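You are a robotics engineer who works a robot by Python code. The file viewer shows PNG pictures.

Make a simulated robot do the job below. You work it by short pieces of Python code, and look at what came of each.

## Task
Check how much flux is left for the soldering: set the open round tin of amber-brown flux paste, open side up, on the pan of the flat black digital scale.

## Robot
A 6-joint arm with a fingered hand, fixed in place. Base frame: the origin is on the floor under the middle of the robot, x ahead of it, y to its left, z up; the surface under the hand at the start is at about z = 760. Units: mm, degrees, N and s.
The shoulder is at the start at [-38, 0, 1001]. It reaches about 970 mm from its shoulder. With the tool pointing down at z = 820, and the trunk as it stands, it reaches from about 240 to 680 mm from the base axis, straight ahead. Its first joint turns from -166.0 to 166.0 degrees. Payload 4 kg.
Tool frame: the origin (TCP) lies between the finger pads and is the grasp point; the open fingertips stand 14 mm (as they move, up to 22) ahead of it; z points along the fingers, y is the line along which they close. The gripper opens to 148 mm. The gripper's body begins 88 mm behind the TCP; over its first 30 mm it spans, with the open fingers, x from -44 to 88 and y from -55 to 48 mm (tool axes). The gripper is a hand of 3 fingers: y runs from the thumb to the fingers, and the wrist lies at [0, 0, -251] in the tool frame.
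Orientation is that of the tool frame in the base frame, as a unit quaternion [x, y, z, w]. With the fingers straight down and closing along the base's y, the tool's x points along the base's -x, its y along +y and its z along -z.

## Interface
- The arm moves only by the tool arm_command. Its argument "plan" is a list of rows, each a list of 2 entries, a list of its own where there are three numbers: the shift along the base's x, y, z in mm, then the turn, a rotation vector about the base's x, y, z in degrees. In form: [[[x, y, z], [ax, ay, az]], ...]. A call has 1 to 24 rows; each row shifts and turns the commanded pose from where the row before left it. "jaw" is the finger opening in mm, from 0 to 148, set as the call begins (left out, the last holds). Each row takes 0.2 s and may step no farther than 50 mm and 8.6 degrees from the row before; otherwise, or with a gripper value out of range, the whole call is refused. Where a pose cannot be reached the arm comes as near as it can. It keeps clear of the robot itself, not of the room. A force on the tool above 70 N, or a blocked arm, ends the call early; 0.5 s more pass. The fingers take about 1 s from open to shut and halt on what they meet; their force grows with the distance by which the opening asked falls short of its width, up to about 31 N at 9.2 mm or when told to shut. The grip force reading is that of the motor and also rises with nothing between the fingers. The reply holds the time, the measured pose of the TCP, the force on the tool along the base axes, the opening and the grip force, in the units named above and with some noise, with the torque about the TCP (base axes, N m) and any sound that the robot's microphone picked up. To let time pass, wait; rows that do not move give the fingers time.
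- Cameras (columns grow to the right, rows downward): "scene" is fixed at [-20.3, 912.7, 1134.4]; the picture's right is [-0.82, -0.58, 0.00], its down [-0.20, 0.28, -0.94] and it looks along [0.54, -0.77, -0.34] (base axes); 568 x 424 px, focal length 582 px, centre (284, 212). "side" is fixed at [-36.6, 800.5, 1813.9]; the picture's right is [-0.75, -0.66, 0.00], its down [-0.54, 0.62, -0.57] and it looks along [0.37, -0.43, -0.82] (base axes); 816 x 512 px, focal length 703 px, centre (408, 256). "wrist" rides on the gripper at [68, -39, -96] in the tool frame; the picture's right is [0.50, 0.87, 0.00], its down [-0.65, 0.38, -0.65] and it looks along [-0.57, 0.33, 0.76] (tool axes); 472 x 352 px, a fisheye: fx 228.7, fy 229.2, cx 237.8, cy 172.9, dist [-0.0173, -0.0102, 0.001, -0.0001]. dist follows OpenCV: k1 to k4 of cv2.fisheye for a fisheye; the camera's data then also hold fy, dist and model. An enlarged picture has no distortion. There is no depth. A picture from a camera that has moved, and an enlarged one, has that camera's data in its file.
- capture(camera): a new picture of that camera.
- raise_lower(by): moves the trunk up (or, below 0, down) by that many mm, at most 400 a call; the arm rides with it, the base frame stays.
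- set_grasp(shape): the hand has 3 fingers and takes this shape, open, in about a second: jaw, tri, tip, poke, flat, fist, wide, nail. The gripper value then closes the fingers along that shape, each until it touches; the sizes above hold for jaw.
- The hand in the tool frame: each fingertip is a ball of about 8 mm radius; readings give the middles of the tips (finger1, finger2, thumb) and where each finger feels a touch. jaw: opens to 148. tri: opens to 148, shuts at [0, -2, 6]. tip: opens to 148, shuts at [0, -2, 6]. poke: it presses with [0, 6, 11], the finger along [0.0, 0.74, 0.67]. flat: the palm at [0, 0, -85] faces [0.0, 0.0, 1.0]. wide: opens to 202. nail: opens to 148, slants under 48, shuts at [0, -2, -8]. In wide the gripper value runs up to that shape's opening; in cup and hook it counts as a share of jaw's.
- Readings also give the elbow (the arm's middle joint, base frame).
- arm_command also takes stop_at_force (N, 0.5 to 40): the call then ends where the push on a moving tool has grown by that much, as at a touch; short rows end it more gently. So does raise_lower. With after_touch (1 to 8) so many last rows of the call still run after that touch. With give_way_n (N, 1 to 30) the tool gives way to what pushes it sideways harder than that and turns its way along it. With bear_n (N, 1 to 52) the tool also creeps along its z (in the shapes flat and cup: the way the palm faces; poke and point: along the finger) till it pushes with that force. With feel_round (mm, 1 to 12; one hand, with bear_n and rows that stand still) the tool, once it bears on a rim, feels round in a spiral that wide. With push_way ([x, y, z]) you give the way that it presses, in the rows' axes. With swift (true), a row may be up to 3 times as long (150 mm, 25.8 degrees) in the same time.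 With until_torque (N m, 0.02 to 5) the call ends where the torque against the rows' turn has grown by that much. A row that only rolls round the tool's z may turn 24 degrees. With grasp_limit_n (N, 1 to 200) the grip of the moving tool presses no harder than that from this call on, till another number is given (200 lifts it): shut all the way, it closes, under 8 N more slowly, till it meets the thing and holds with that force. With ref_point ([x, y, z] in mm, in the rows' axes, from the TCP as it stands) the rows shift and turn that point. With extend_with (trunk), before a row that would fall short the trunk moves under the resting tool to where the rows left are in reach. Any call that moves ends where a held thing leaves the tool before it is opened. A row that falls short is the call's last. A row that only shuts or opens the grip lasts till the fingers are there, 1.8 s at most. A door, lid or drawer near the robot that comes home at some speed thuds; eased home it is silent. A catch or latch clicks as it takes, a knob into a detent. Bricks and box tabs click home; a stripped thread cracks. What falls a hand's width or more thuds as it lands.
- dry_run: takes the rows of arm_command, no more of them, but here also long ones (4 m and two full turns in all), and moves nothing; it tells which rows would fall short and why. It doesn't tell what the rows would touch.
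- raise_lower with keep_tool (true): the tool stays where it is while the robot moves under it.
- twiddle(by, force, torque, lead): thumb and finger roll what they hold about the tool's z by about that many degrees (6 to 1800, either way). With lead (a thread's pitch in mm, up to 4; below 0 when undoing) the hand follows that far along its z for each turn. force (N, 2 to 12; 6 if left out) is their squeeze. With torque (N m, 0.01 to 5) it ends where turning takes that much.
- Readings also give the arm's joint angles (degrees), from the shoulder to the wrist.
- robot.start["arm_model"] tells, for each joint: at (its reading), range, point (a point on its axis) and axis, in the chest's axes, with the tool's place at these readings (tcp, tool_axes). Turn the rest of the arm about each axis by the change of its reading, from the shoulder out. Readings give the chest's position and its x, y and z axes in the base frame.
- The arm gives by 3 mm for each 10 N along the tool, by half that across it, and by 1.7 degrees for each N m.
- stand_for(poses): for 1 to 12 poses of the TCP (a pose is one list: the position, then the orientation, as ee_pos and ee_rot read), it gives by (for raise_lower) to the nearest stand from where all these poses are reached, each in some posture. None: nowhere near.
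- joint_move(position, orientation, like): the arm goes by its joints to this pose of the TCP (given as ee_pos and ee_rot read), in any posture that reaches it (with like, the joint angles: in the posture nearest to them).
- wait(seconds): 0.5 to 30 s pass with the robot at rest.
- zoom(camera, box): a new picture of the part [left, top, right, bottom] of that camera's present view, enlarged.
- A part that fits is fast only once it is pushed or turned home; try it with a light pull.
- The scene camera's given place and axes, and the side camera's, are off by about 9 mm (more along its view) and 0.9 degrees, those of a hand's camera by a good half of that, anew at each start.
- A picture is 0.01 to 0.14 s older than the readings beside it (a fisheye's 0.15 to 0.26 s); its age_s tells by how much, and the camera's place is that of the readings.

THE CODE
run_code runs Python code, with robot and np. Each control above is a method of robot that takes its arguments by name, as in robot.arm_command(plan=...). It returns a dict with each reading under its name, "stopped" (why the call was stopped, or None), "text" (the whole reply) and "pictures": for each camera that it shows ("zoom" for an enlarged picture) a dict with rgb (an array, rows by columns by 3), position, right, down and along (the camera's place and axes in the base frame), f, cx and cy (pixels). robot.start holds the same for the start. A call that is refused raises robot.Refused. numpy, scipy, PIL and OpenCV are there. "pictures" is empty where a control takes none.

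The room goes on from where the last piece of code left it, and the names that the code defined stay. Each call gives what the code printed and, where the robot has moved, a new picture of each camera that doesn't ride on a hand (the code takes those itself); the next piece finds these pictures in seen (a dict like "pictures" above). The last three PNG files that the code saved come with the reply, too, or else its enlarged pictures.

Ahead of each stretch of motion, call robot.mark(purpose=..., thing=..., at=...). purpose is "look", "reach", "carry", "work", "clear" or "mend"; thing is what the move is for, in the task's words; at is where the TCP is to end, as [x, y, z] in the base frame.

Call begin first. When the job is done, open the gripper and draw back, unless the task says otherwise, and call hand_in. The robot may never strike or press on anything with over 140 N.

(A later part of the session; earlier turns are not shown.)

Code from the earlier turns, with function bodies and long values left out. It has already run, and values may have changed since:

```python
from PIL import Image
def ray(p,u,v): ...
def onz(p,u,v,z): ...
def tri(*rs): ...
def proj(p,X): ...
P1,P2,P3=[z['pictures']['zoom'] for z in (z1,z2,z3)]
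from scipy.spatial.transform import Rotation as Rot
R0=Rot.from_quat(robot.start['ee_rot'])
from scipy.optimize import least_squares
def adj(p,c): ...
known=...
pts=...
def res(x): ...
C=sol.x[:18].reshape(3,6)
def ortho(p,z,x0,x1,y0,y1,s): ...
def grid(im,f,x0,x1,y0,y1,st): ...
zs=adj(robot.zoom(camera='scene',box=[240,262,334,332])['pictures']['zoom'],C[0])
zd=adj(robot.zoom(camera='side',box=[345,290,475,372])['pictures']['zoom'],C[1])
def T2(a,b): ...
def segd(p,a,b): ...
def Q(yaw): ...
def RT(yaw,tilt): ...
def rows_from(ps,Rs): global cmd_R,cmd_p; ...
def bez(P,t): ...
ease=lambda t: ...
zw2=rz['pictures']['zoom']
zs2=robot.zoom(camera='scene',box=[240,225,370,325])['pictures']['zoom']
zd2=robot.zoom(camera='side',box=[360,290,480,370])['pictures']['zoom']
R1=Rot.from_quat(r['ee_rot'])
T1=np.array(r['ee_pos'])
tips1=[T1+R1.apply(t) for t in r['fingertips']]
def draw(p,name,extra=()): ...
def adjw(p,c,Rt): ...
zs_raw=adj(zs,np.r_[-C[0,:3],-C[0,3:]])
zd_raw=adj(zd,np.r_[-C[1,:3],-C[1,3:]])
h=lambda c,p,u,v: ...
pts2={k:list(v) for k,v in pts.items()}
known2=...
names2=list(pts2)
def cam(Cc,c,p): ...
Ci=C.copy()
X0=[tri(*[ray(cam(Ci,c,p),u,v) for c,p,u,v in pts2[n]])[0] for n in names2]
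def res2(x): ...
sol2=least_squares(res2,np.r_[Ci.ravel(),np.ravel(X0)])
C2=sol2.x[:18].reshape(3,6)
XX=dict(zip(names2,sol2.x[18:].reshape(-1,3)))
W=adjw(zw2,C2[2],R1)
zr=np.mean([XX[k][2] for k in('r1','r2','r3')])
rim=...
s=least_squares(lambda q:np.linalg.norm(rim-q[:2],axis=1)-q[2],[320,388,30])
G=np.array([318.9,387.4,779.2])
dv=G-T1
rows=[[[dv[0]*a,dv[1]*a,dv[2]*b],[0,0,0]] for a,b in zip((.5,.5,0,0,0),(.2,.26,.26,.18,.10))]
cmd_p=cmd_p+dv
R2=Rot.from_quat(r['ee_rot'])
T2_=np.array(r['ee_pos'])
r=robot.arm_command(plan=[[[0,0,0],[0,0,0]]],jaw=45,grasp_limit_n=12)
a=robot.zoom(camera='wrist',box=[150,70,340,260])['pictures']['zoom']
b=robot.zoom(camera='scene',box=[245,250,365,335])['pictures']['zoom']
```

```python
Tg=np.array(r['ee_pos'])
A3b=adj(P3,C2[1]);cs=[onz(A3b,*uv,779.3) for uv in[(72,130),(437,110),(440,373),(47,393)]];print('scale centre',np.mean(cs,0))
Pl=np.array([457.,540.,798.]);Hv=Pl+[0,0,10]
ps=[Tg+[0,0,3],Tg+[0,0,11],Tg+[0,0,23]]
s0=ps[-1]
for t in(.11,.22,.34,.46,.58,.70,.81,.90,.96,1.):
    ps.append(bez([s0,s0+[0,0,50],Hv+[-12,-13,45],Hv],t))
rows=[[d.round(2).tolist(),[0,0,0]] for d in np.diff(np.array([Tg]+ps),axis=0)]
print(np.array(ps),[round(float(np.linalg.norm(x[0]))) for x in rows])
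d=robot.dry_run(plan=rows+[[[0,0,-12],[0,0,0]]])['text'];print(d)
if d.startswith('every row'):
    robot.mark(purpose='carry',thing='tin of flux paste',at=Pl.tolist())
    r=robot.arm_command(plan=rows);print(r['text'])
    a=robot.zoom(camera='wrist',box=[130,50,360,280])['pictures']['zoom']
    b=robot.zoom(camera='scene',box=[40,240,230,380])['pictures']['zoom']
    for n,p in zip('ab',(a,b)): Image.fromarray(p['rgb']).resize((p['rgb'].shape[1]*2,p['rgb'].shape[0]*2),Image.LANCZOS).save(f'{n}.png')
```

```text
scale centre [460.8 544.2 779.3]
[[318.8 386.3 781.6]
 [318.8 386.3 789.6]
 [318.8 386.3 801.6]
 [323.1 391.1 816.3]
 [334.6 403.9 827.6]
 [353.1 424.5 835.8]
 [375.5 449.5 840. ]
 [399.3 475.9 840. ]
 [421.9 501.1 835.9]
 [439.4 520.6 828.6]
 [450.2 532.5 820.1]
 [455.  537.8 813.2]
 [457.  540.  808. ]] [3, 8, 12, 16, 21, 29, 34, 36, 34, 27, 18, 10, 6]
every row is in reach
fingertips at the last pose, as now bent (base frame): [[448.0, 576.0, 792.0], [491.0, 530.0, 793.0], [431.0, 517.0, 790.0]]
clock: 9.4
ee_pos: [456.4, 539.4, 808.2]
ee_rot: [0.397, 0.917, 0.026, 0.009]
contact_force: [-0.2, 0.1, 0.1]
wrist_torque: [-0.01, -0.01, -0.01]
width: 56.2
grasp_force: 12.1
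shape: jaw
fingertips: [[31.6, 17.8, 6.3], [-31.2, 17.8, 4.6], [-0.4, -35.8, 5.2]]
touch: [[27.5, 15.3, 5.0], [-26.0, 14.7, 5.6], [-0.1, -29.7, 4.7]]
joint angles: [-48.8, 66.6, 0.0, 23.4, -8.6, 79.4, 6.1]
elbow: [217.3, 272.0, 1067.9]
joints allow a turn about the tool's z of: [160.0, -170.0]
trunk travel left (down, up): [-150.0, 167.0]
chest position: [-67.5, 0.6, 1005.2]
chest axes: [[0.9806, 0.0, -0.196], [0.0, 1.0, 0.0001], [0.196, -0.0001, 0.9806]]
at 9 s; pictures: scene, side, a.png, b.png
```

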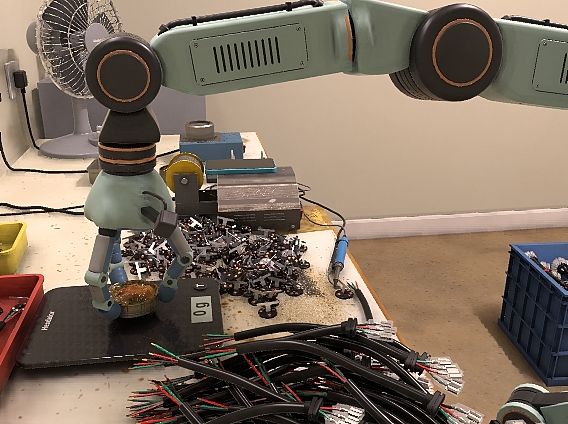

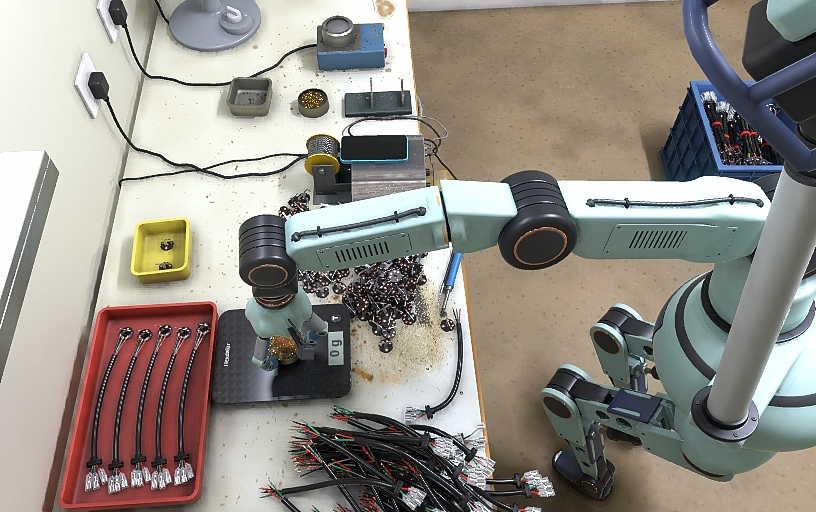

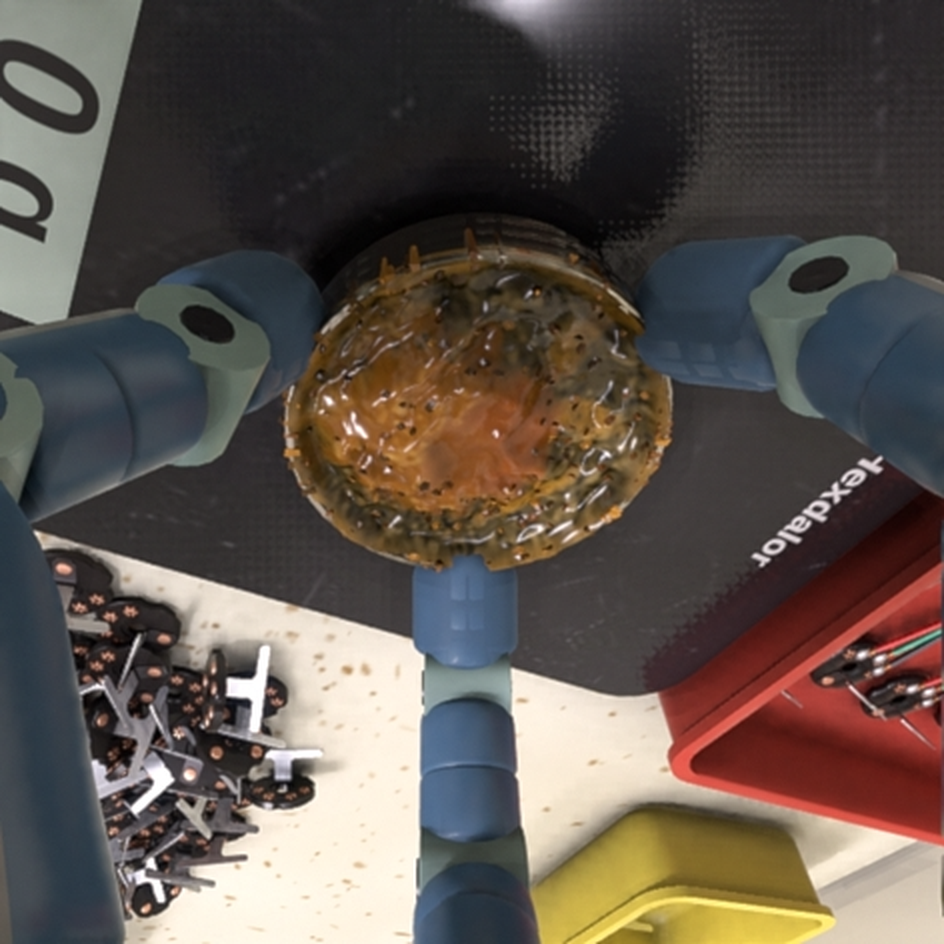

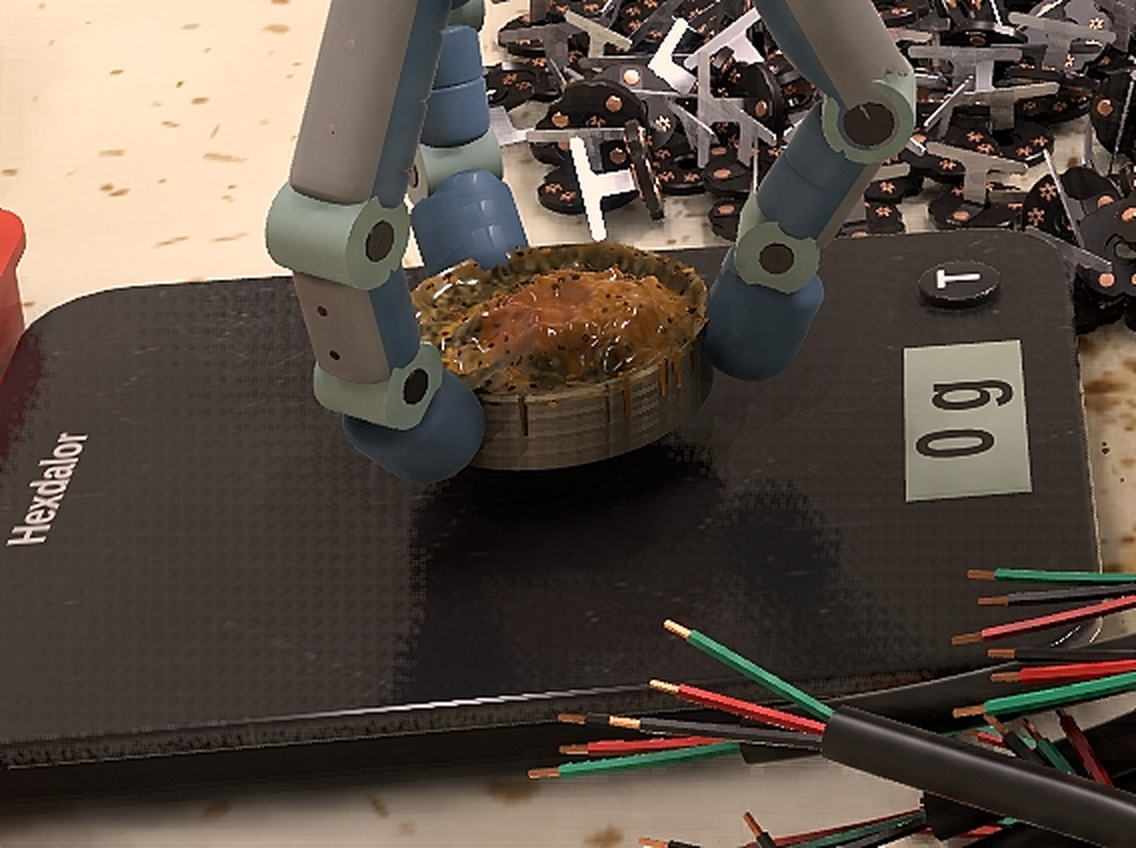

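```python
robot.mark(purpose='carry',thing='tin of flux paste',at=Pl.tolist())
r=robot.arm_command(plan=[[[0,0,-z],[0,0,0]] for z in(4,3,2,1.5,1,1,1)],stop_at_force=2.5);print(r['text'])
b=robot.zoom(camera='scene',box=[40,240,230,380])['pictures']['zoom']
Image.fromarray(b['rgb']).resize((1136,848),Image.LANCZOS).save('b.png')
```

```text
clock: 11.7
ee_pos: [455.5, 540.7, 796.3]
ee_rot: [0.397, 0.917, 0.026, 0.01]
contact_force: [0.2, 0.1, 2.0]
wrist_torque: [-0.03, 0.0, 0.04]
width: 56.2
grasp_force: 11.8
shape: jaw
fingertips: [[30.5, 17.2, 5.3], [-30.7, 16.6, 4.6], [0.0, -35.1, 5.9]]
touch: [[26.4, 14.6, 4.5], [-26.3, 14.7, 5.9], [0.0, -29.6, 6.3]]
joint angles: [-48.7, 66.8, 0.0, 25.0, -8.7, 77.6, 6.2]
elbow: [216.1, 269.8, 1068.1]
joints allow a turn about the tool's z of: [160.0, -170.0]
trunk travel left (down, up): [-150.0, 167.0]
chest position: [-67.5, 0.7, 1005.2]
chest axes: [[0.9806, 0.0, -0.196], [0.0, 1.0, 0.0], [0.196, 0.0, 0.9806]]
stopped in row 7: the force on the tool changed by as much as was asked; the commanded pose now lies on the row's line, as far along as the tool got
at 12 s; pictures: scene, side, b.png
```

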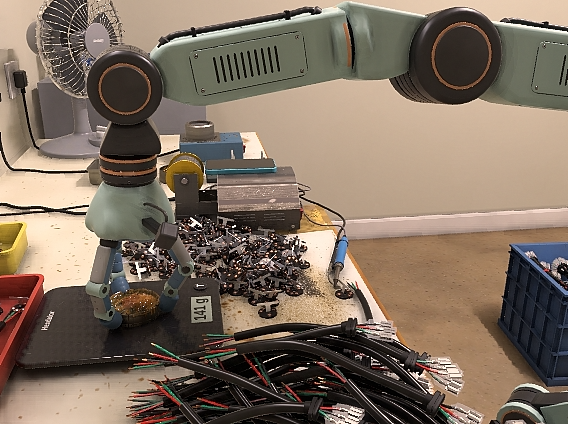

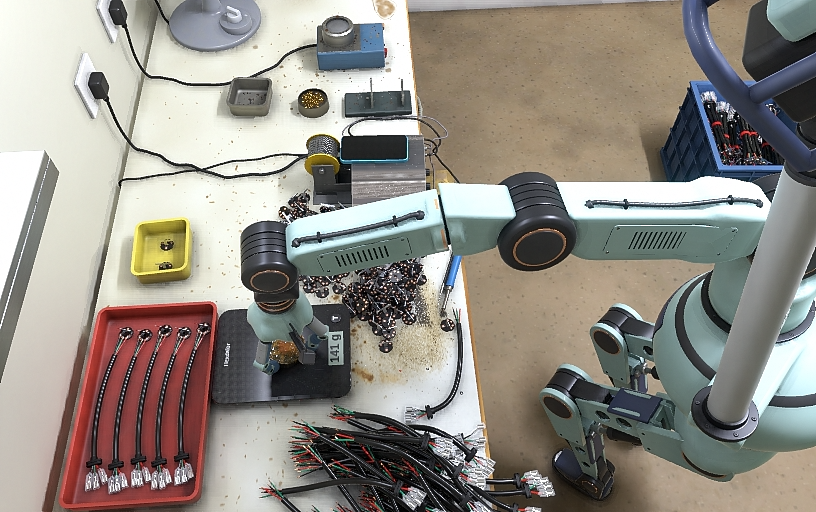

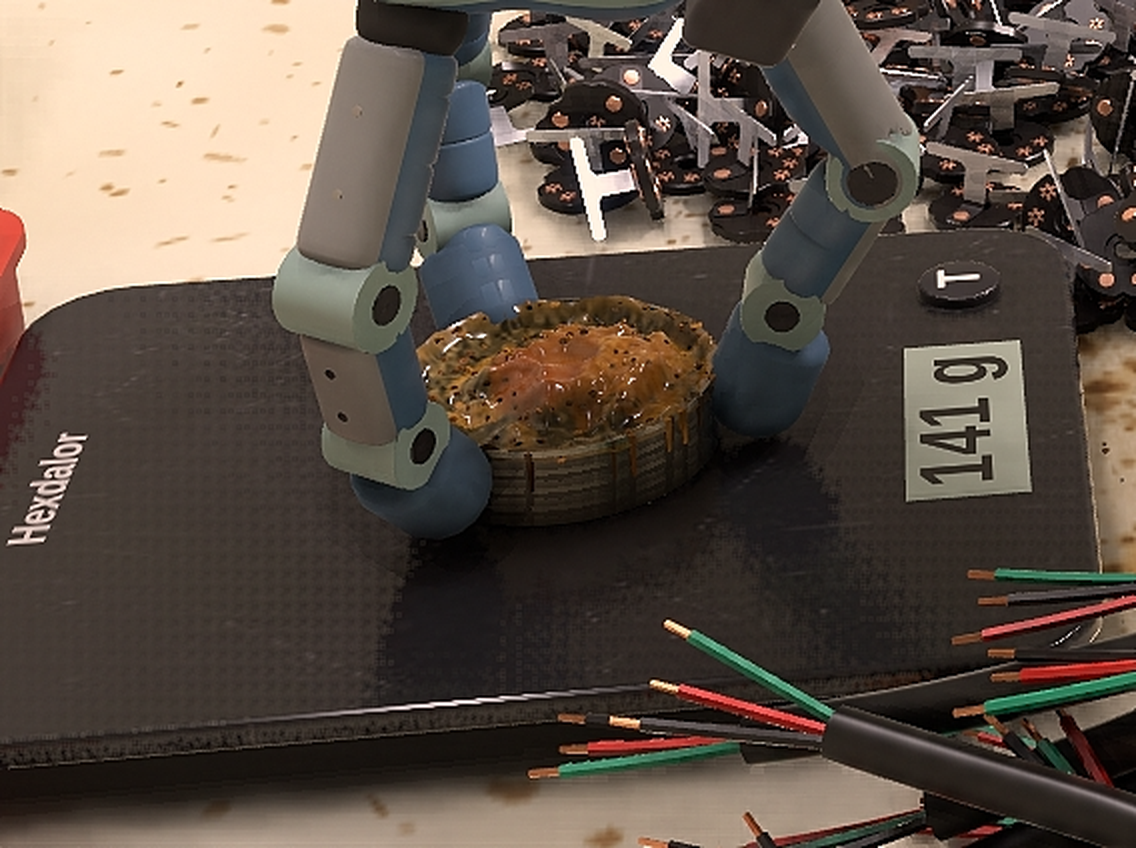

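```python
Tp=np.array(r['ee_pos']);E=Tp+np.array([-55,-65,125.])
ps=[Tp+[0,0,5],Tp+[-.5,-.5,17],Tp+[-1,-1,35]]
s0=ps[-1]
for t in(.2,.42,.63,.81,.94,1.): ps.append(bez([s0,s0+[-3,-3,55],E],t))
rows=[[d.round(2).tolist(),[0,0,0]] for d in np.diff(np.array([Tp]+ps),axis=0)]
d=robot.dry_run(plan=rows)['text'];print(d)
robot.mark(purpose='clear',thing='tin of flux paste',at=E.round(1).tolist())
r=robot.arm_command(plan=[[[0,0,0],[0,0,0]]],jaw=78);print(r['text'])
if r['width']>72 and d.startswith('every row'):
    r=robot.arm_command(plan=rows);print(r['text'])
a=robot.zoom(camera='side',box=[195,250,485,430])['pictures']['zoom']
b=robot.zoom(camera='scene',box=[40,240,230,380])['pictures']['zoom']
c_=robot.zoom(camera='side',box=[345,290,475,372])['pictures']['zoom']
Image.fromarray(a['rgb']).save('a.png');Image.fromarray(b['rgb']).resize((1136,848),Image.LANCZOS).save('b.png');Image.fromarray(c_['rgb']).save('c.png')
```

```text
every row is in reach
fingertips at the last pose, as now bent (base frame): [[393.0, 511.0, 918.0], [435.0, 465.0, 917.0], [376.0, 452.0, 913.0]]
clock: 12.8
ee_pos: [455.7, 540.8, 796.1]
ee_rot: [0.397, 0.917, 0.026, 0.01]
contact_force: [-0.2, -0.4, 0.8]
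mean force: [-0.2, 0.05, 0.09]
wrist_torque: [0.01, 0.0, 0.06]
width: 77.2
grasp_force: 0.1
shape: jaw
fingertips: [[40.0, 22.9, 5.1], [-39.9, 23.5, 5.5], [0.6, -46.8, 5.3]]
joint angles: [-48.7, 66.7, 0.0, 25.1, -8.7, 77.5, 6.2]
elbow: [216.1, 269.8, 1068.1]
joints allow a turn about the tool's z of: [160.0, -170.0]
trunk travel left (down, up): [-150.0, 167.0]
chest position: [-67.4, 0.7, 1005.2]
chest axes: [[0.9806, 0.0, -0.196], [0.0, 1.0, 0.0], [0.196, 0.0, 0.9806]]
clock: 15.1
ee_pos: [400.1, 475.5, 921.2]
ee_rot: [0.397, 0.917, 0.027, 0.01]
contact_force: [0.1, -0.4, 0.5]
wrist_torque: [0.02, -0.01, 0.01]
width: 77.3
grasp_force: 0.1
shape: jaw
fingertips: [[40.0, 22.9, 5.1], [-39.9, 23.5, 5.5], [0.6, -46.8, 5.3]]
joint angles: [-50.2, 37.3, 0.0, 62.7, -9.4, 69.6, 9.2]
elbow: [178.5, 196.3, 1237.7]
joints allow a turn about the tool's z of: [160.0, -180.0]
trunk travel left (down, up): [-150.0, 167.0]
chest position: [-67.4, 0.7, 1005.2]
chest axes: [[0.9806, 0.0, -0.1961], [0.0, 1.0, -0.0001], [0.1961, 0.0001, 0.9806]]
at 15 s; pictures: scene, side, a.png, b.png, c.png
```

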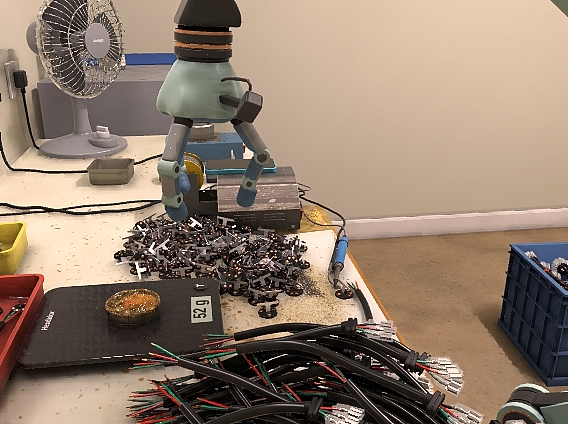

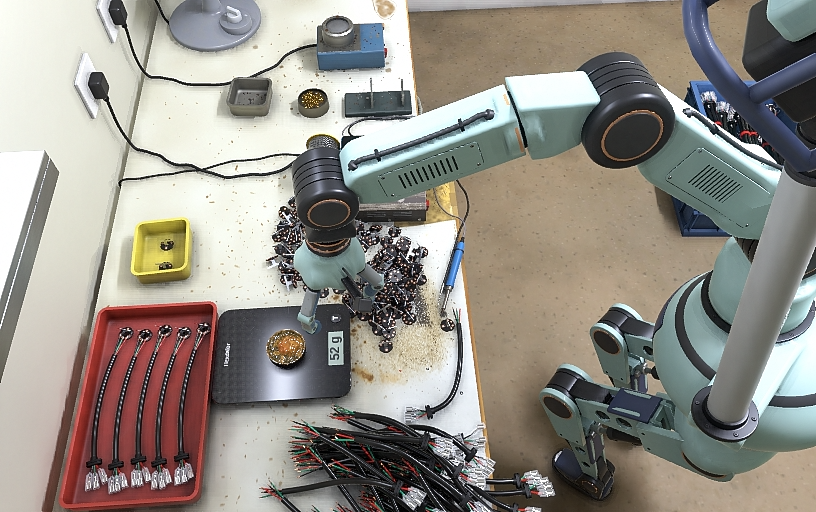

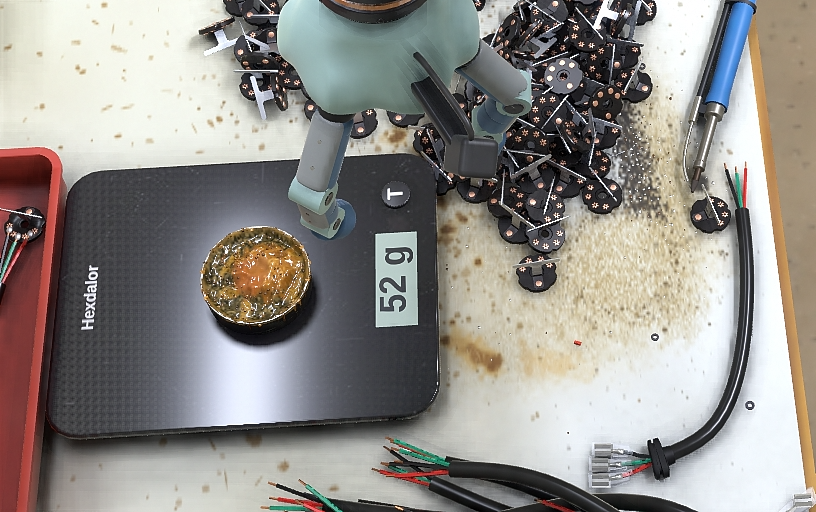

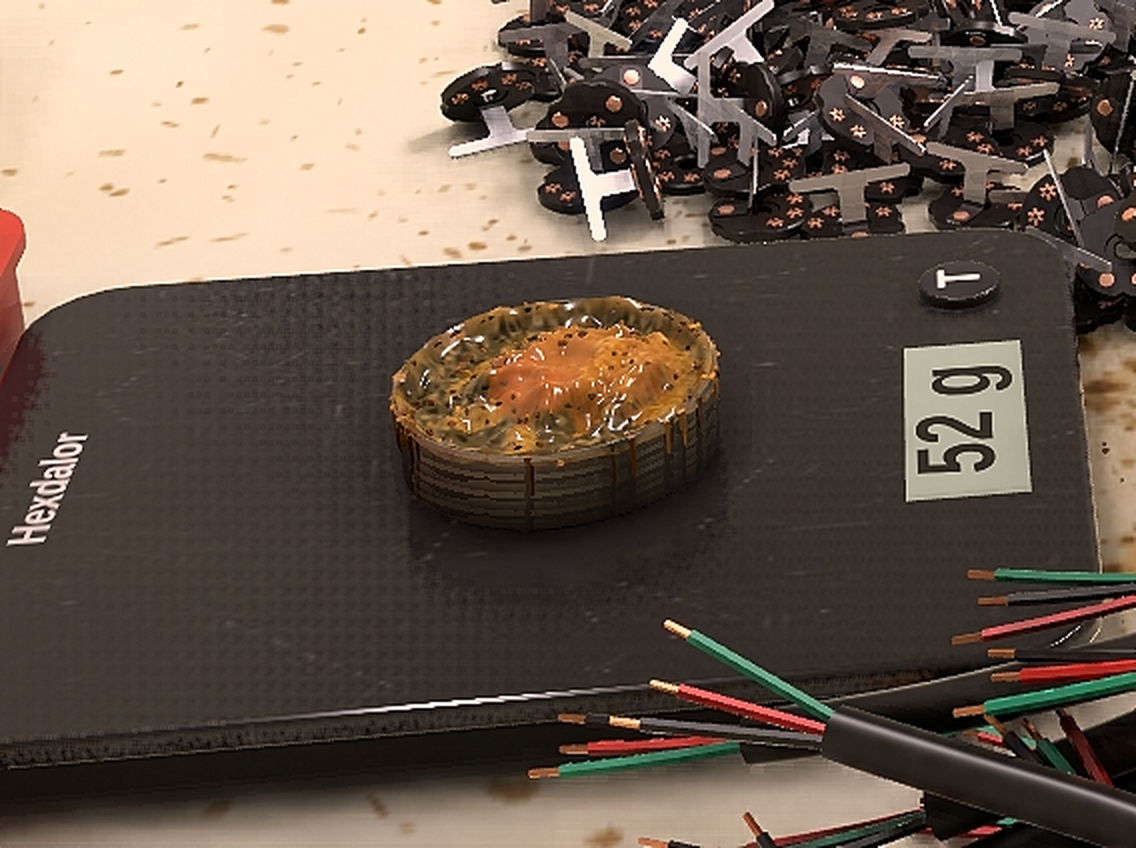

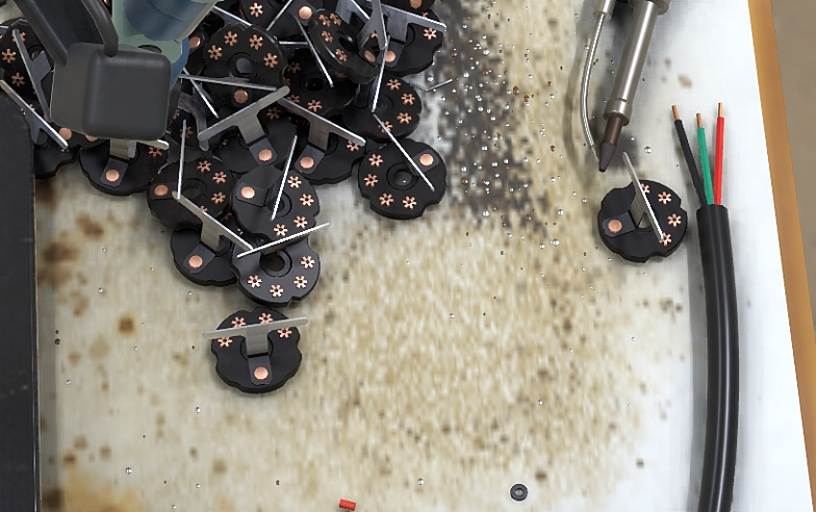

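Request:
hand_in()

```text
Handed in.
```

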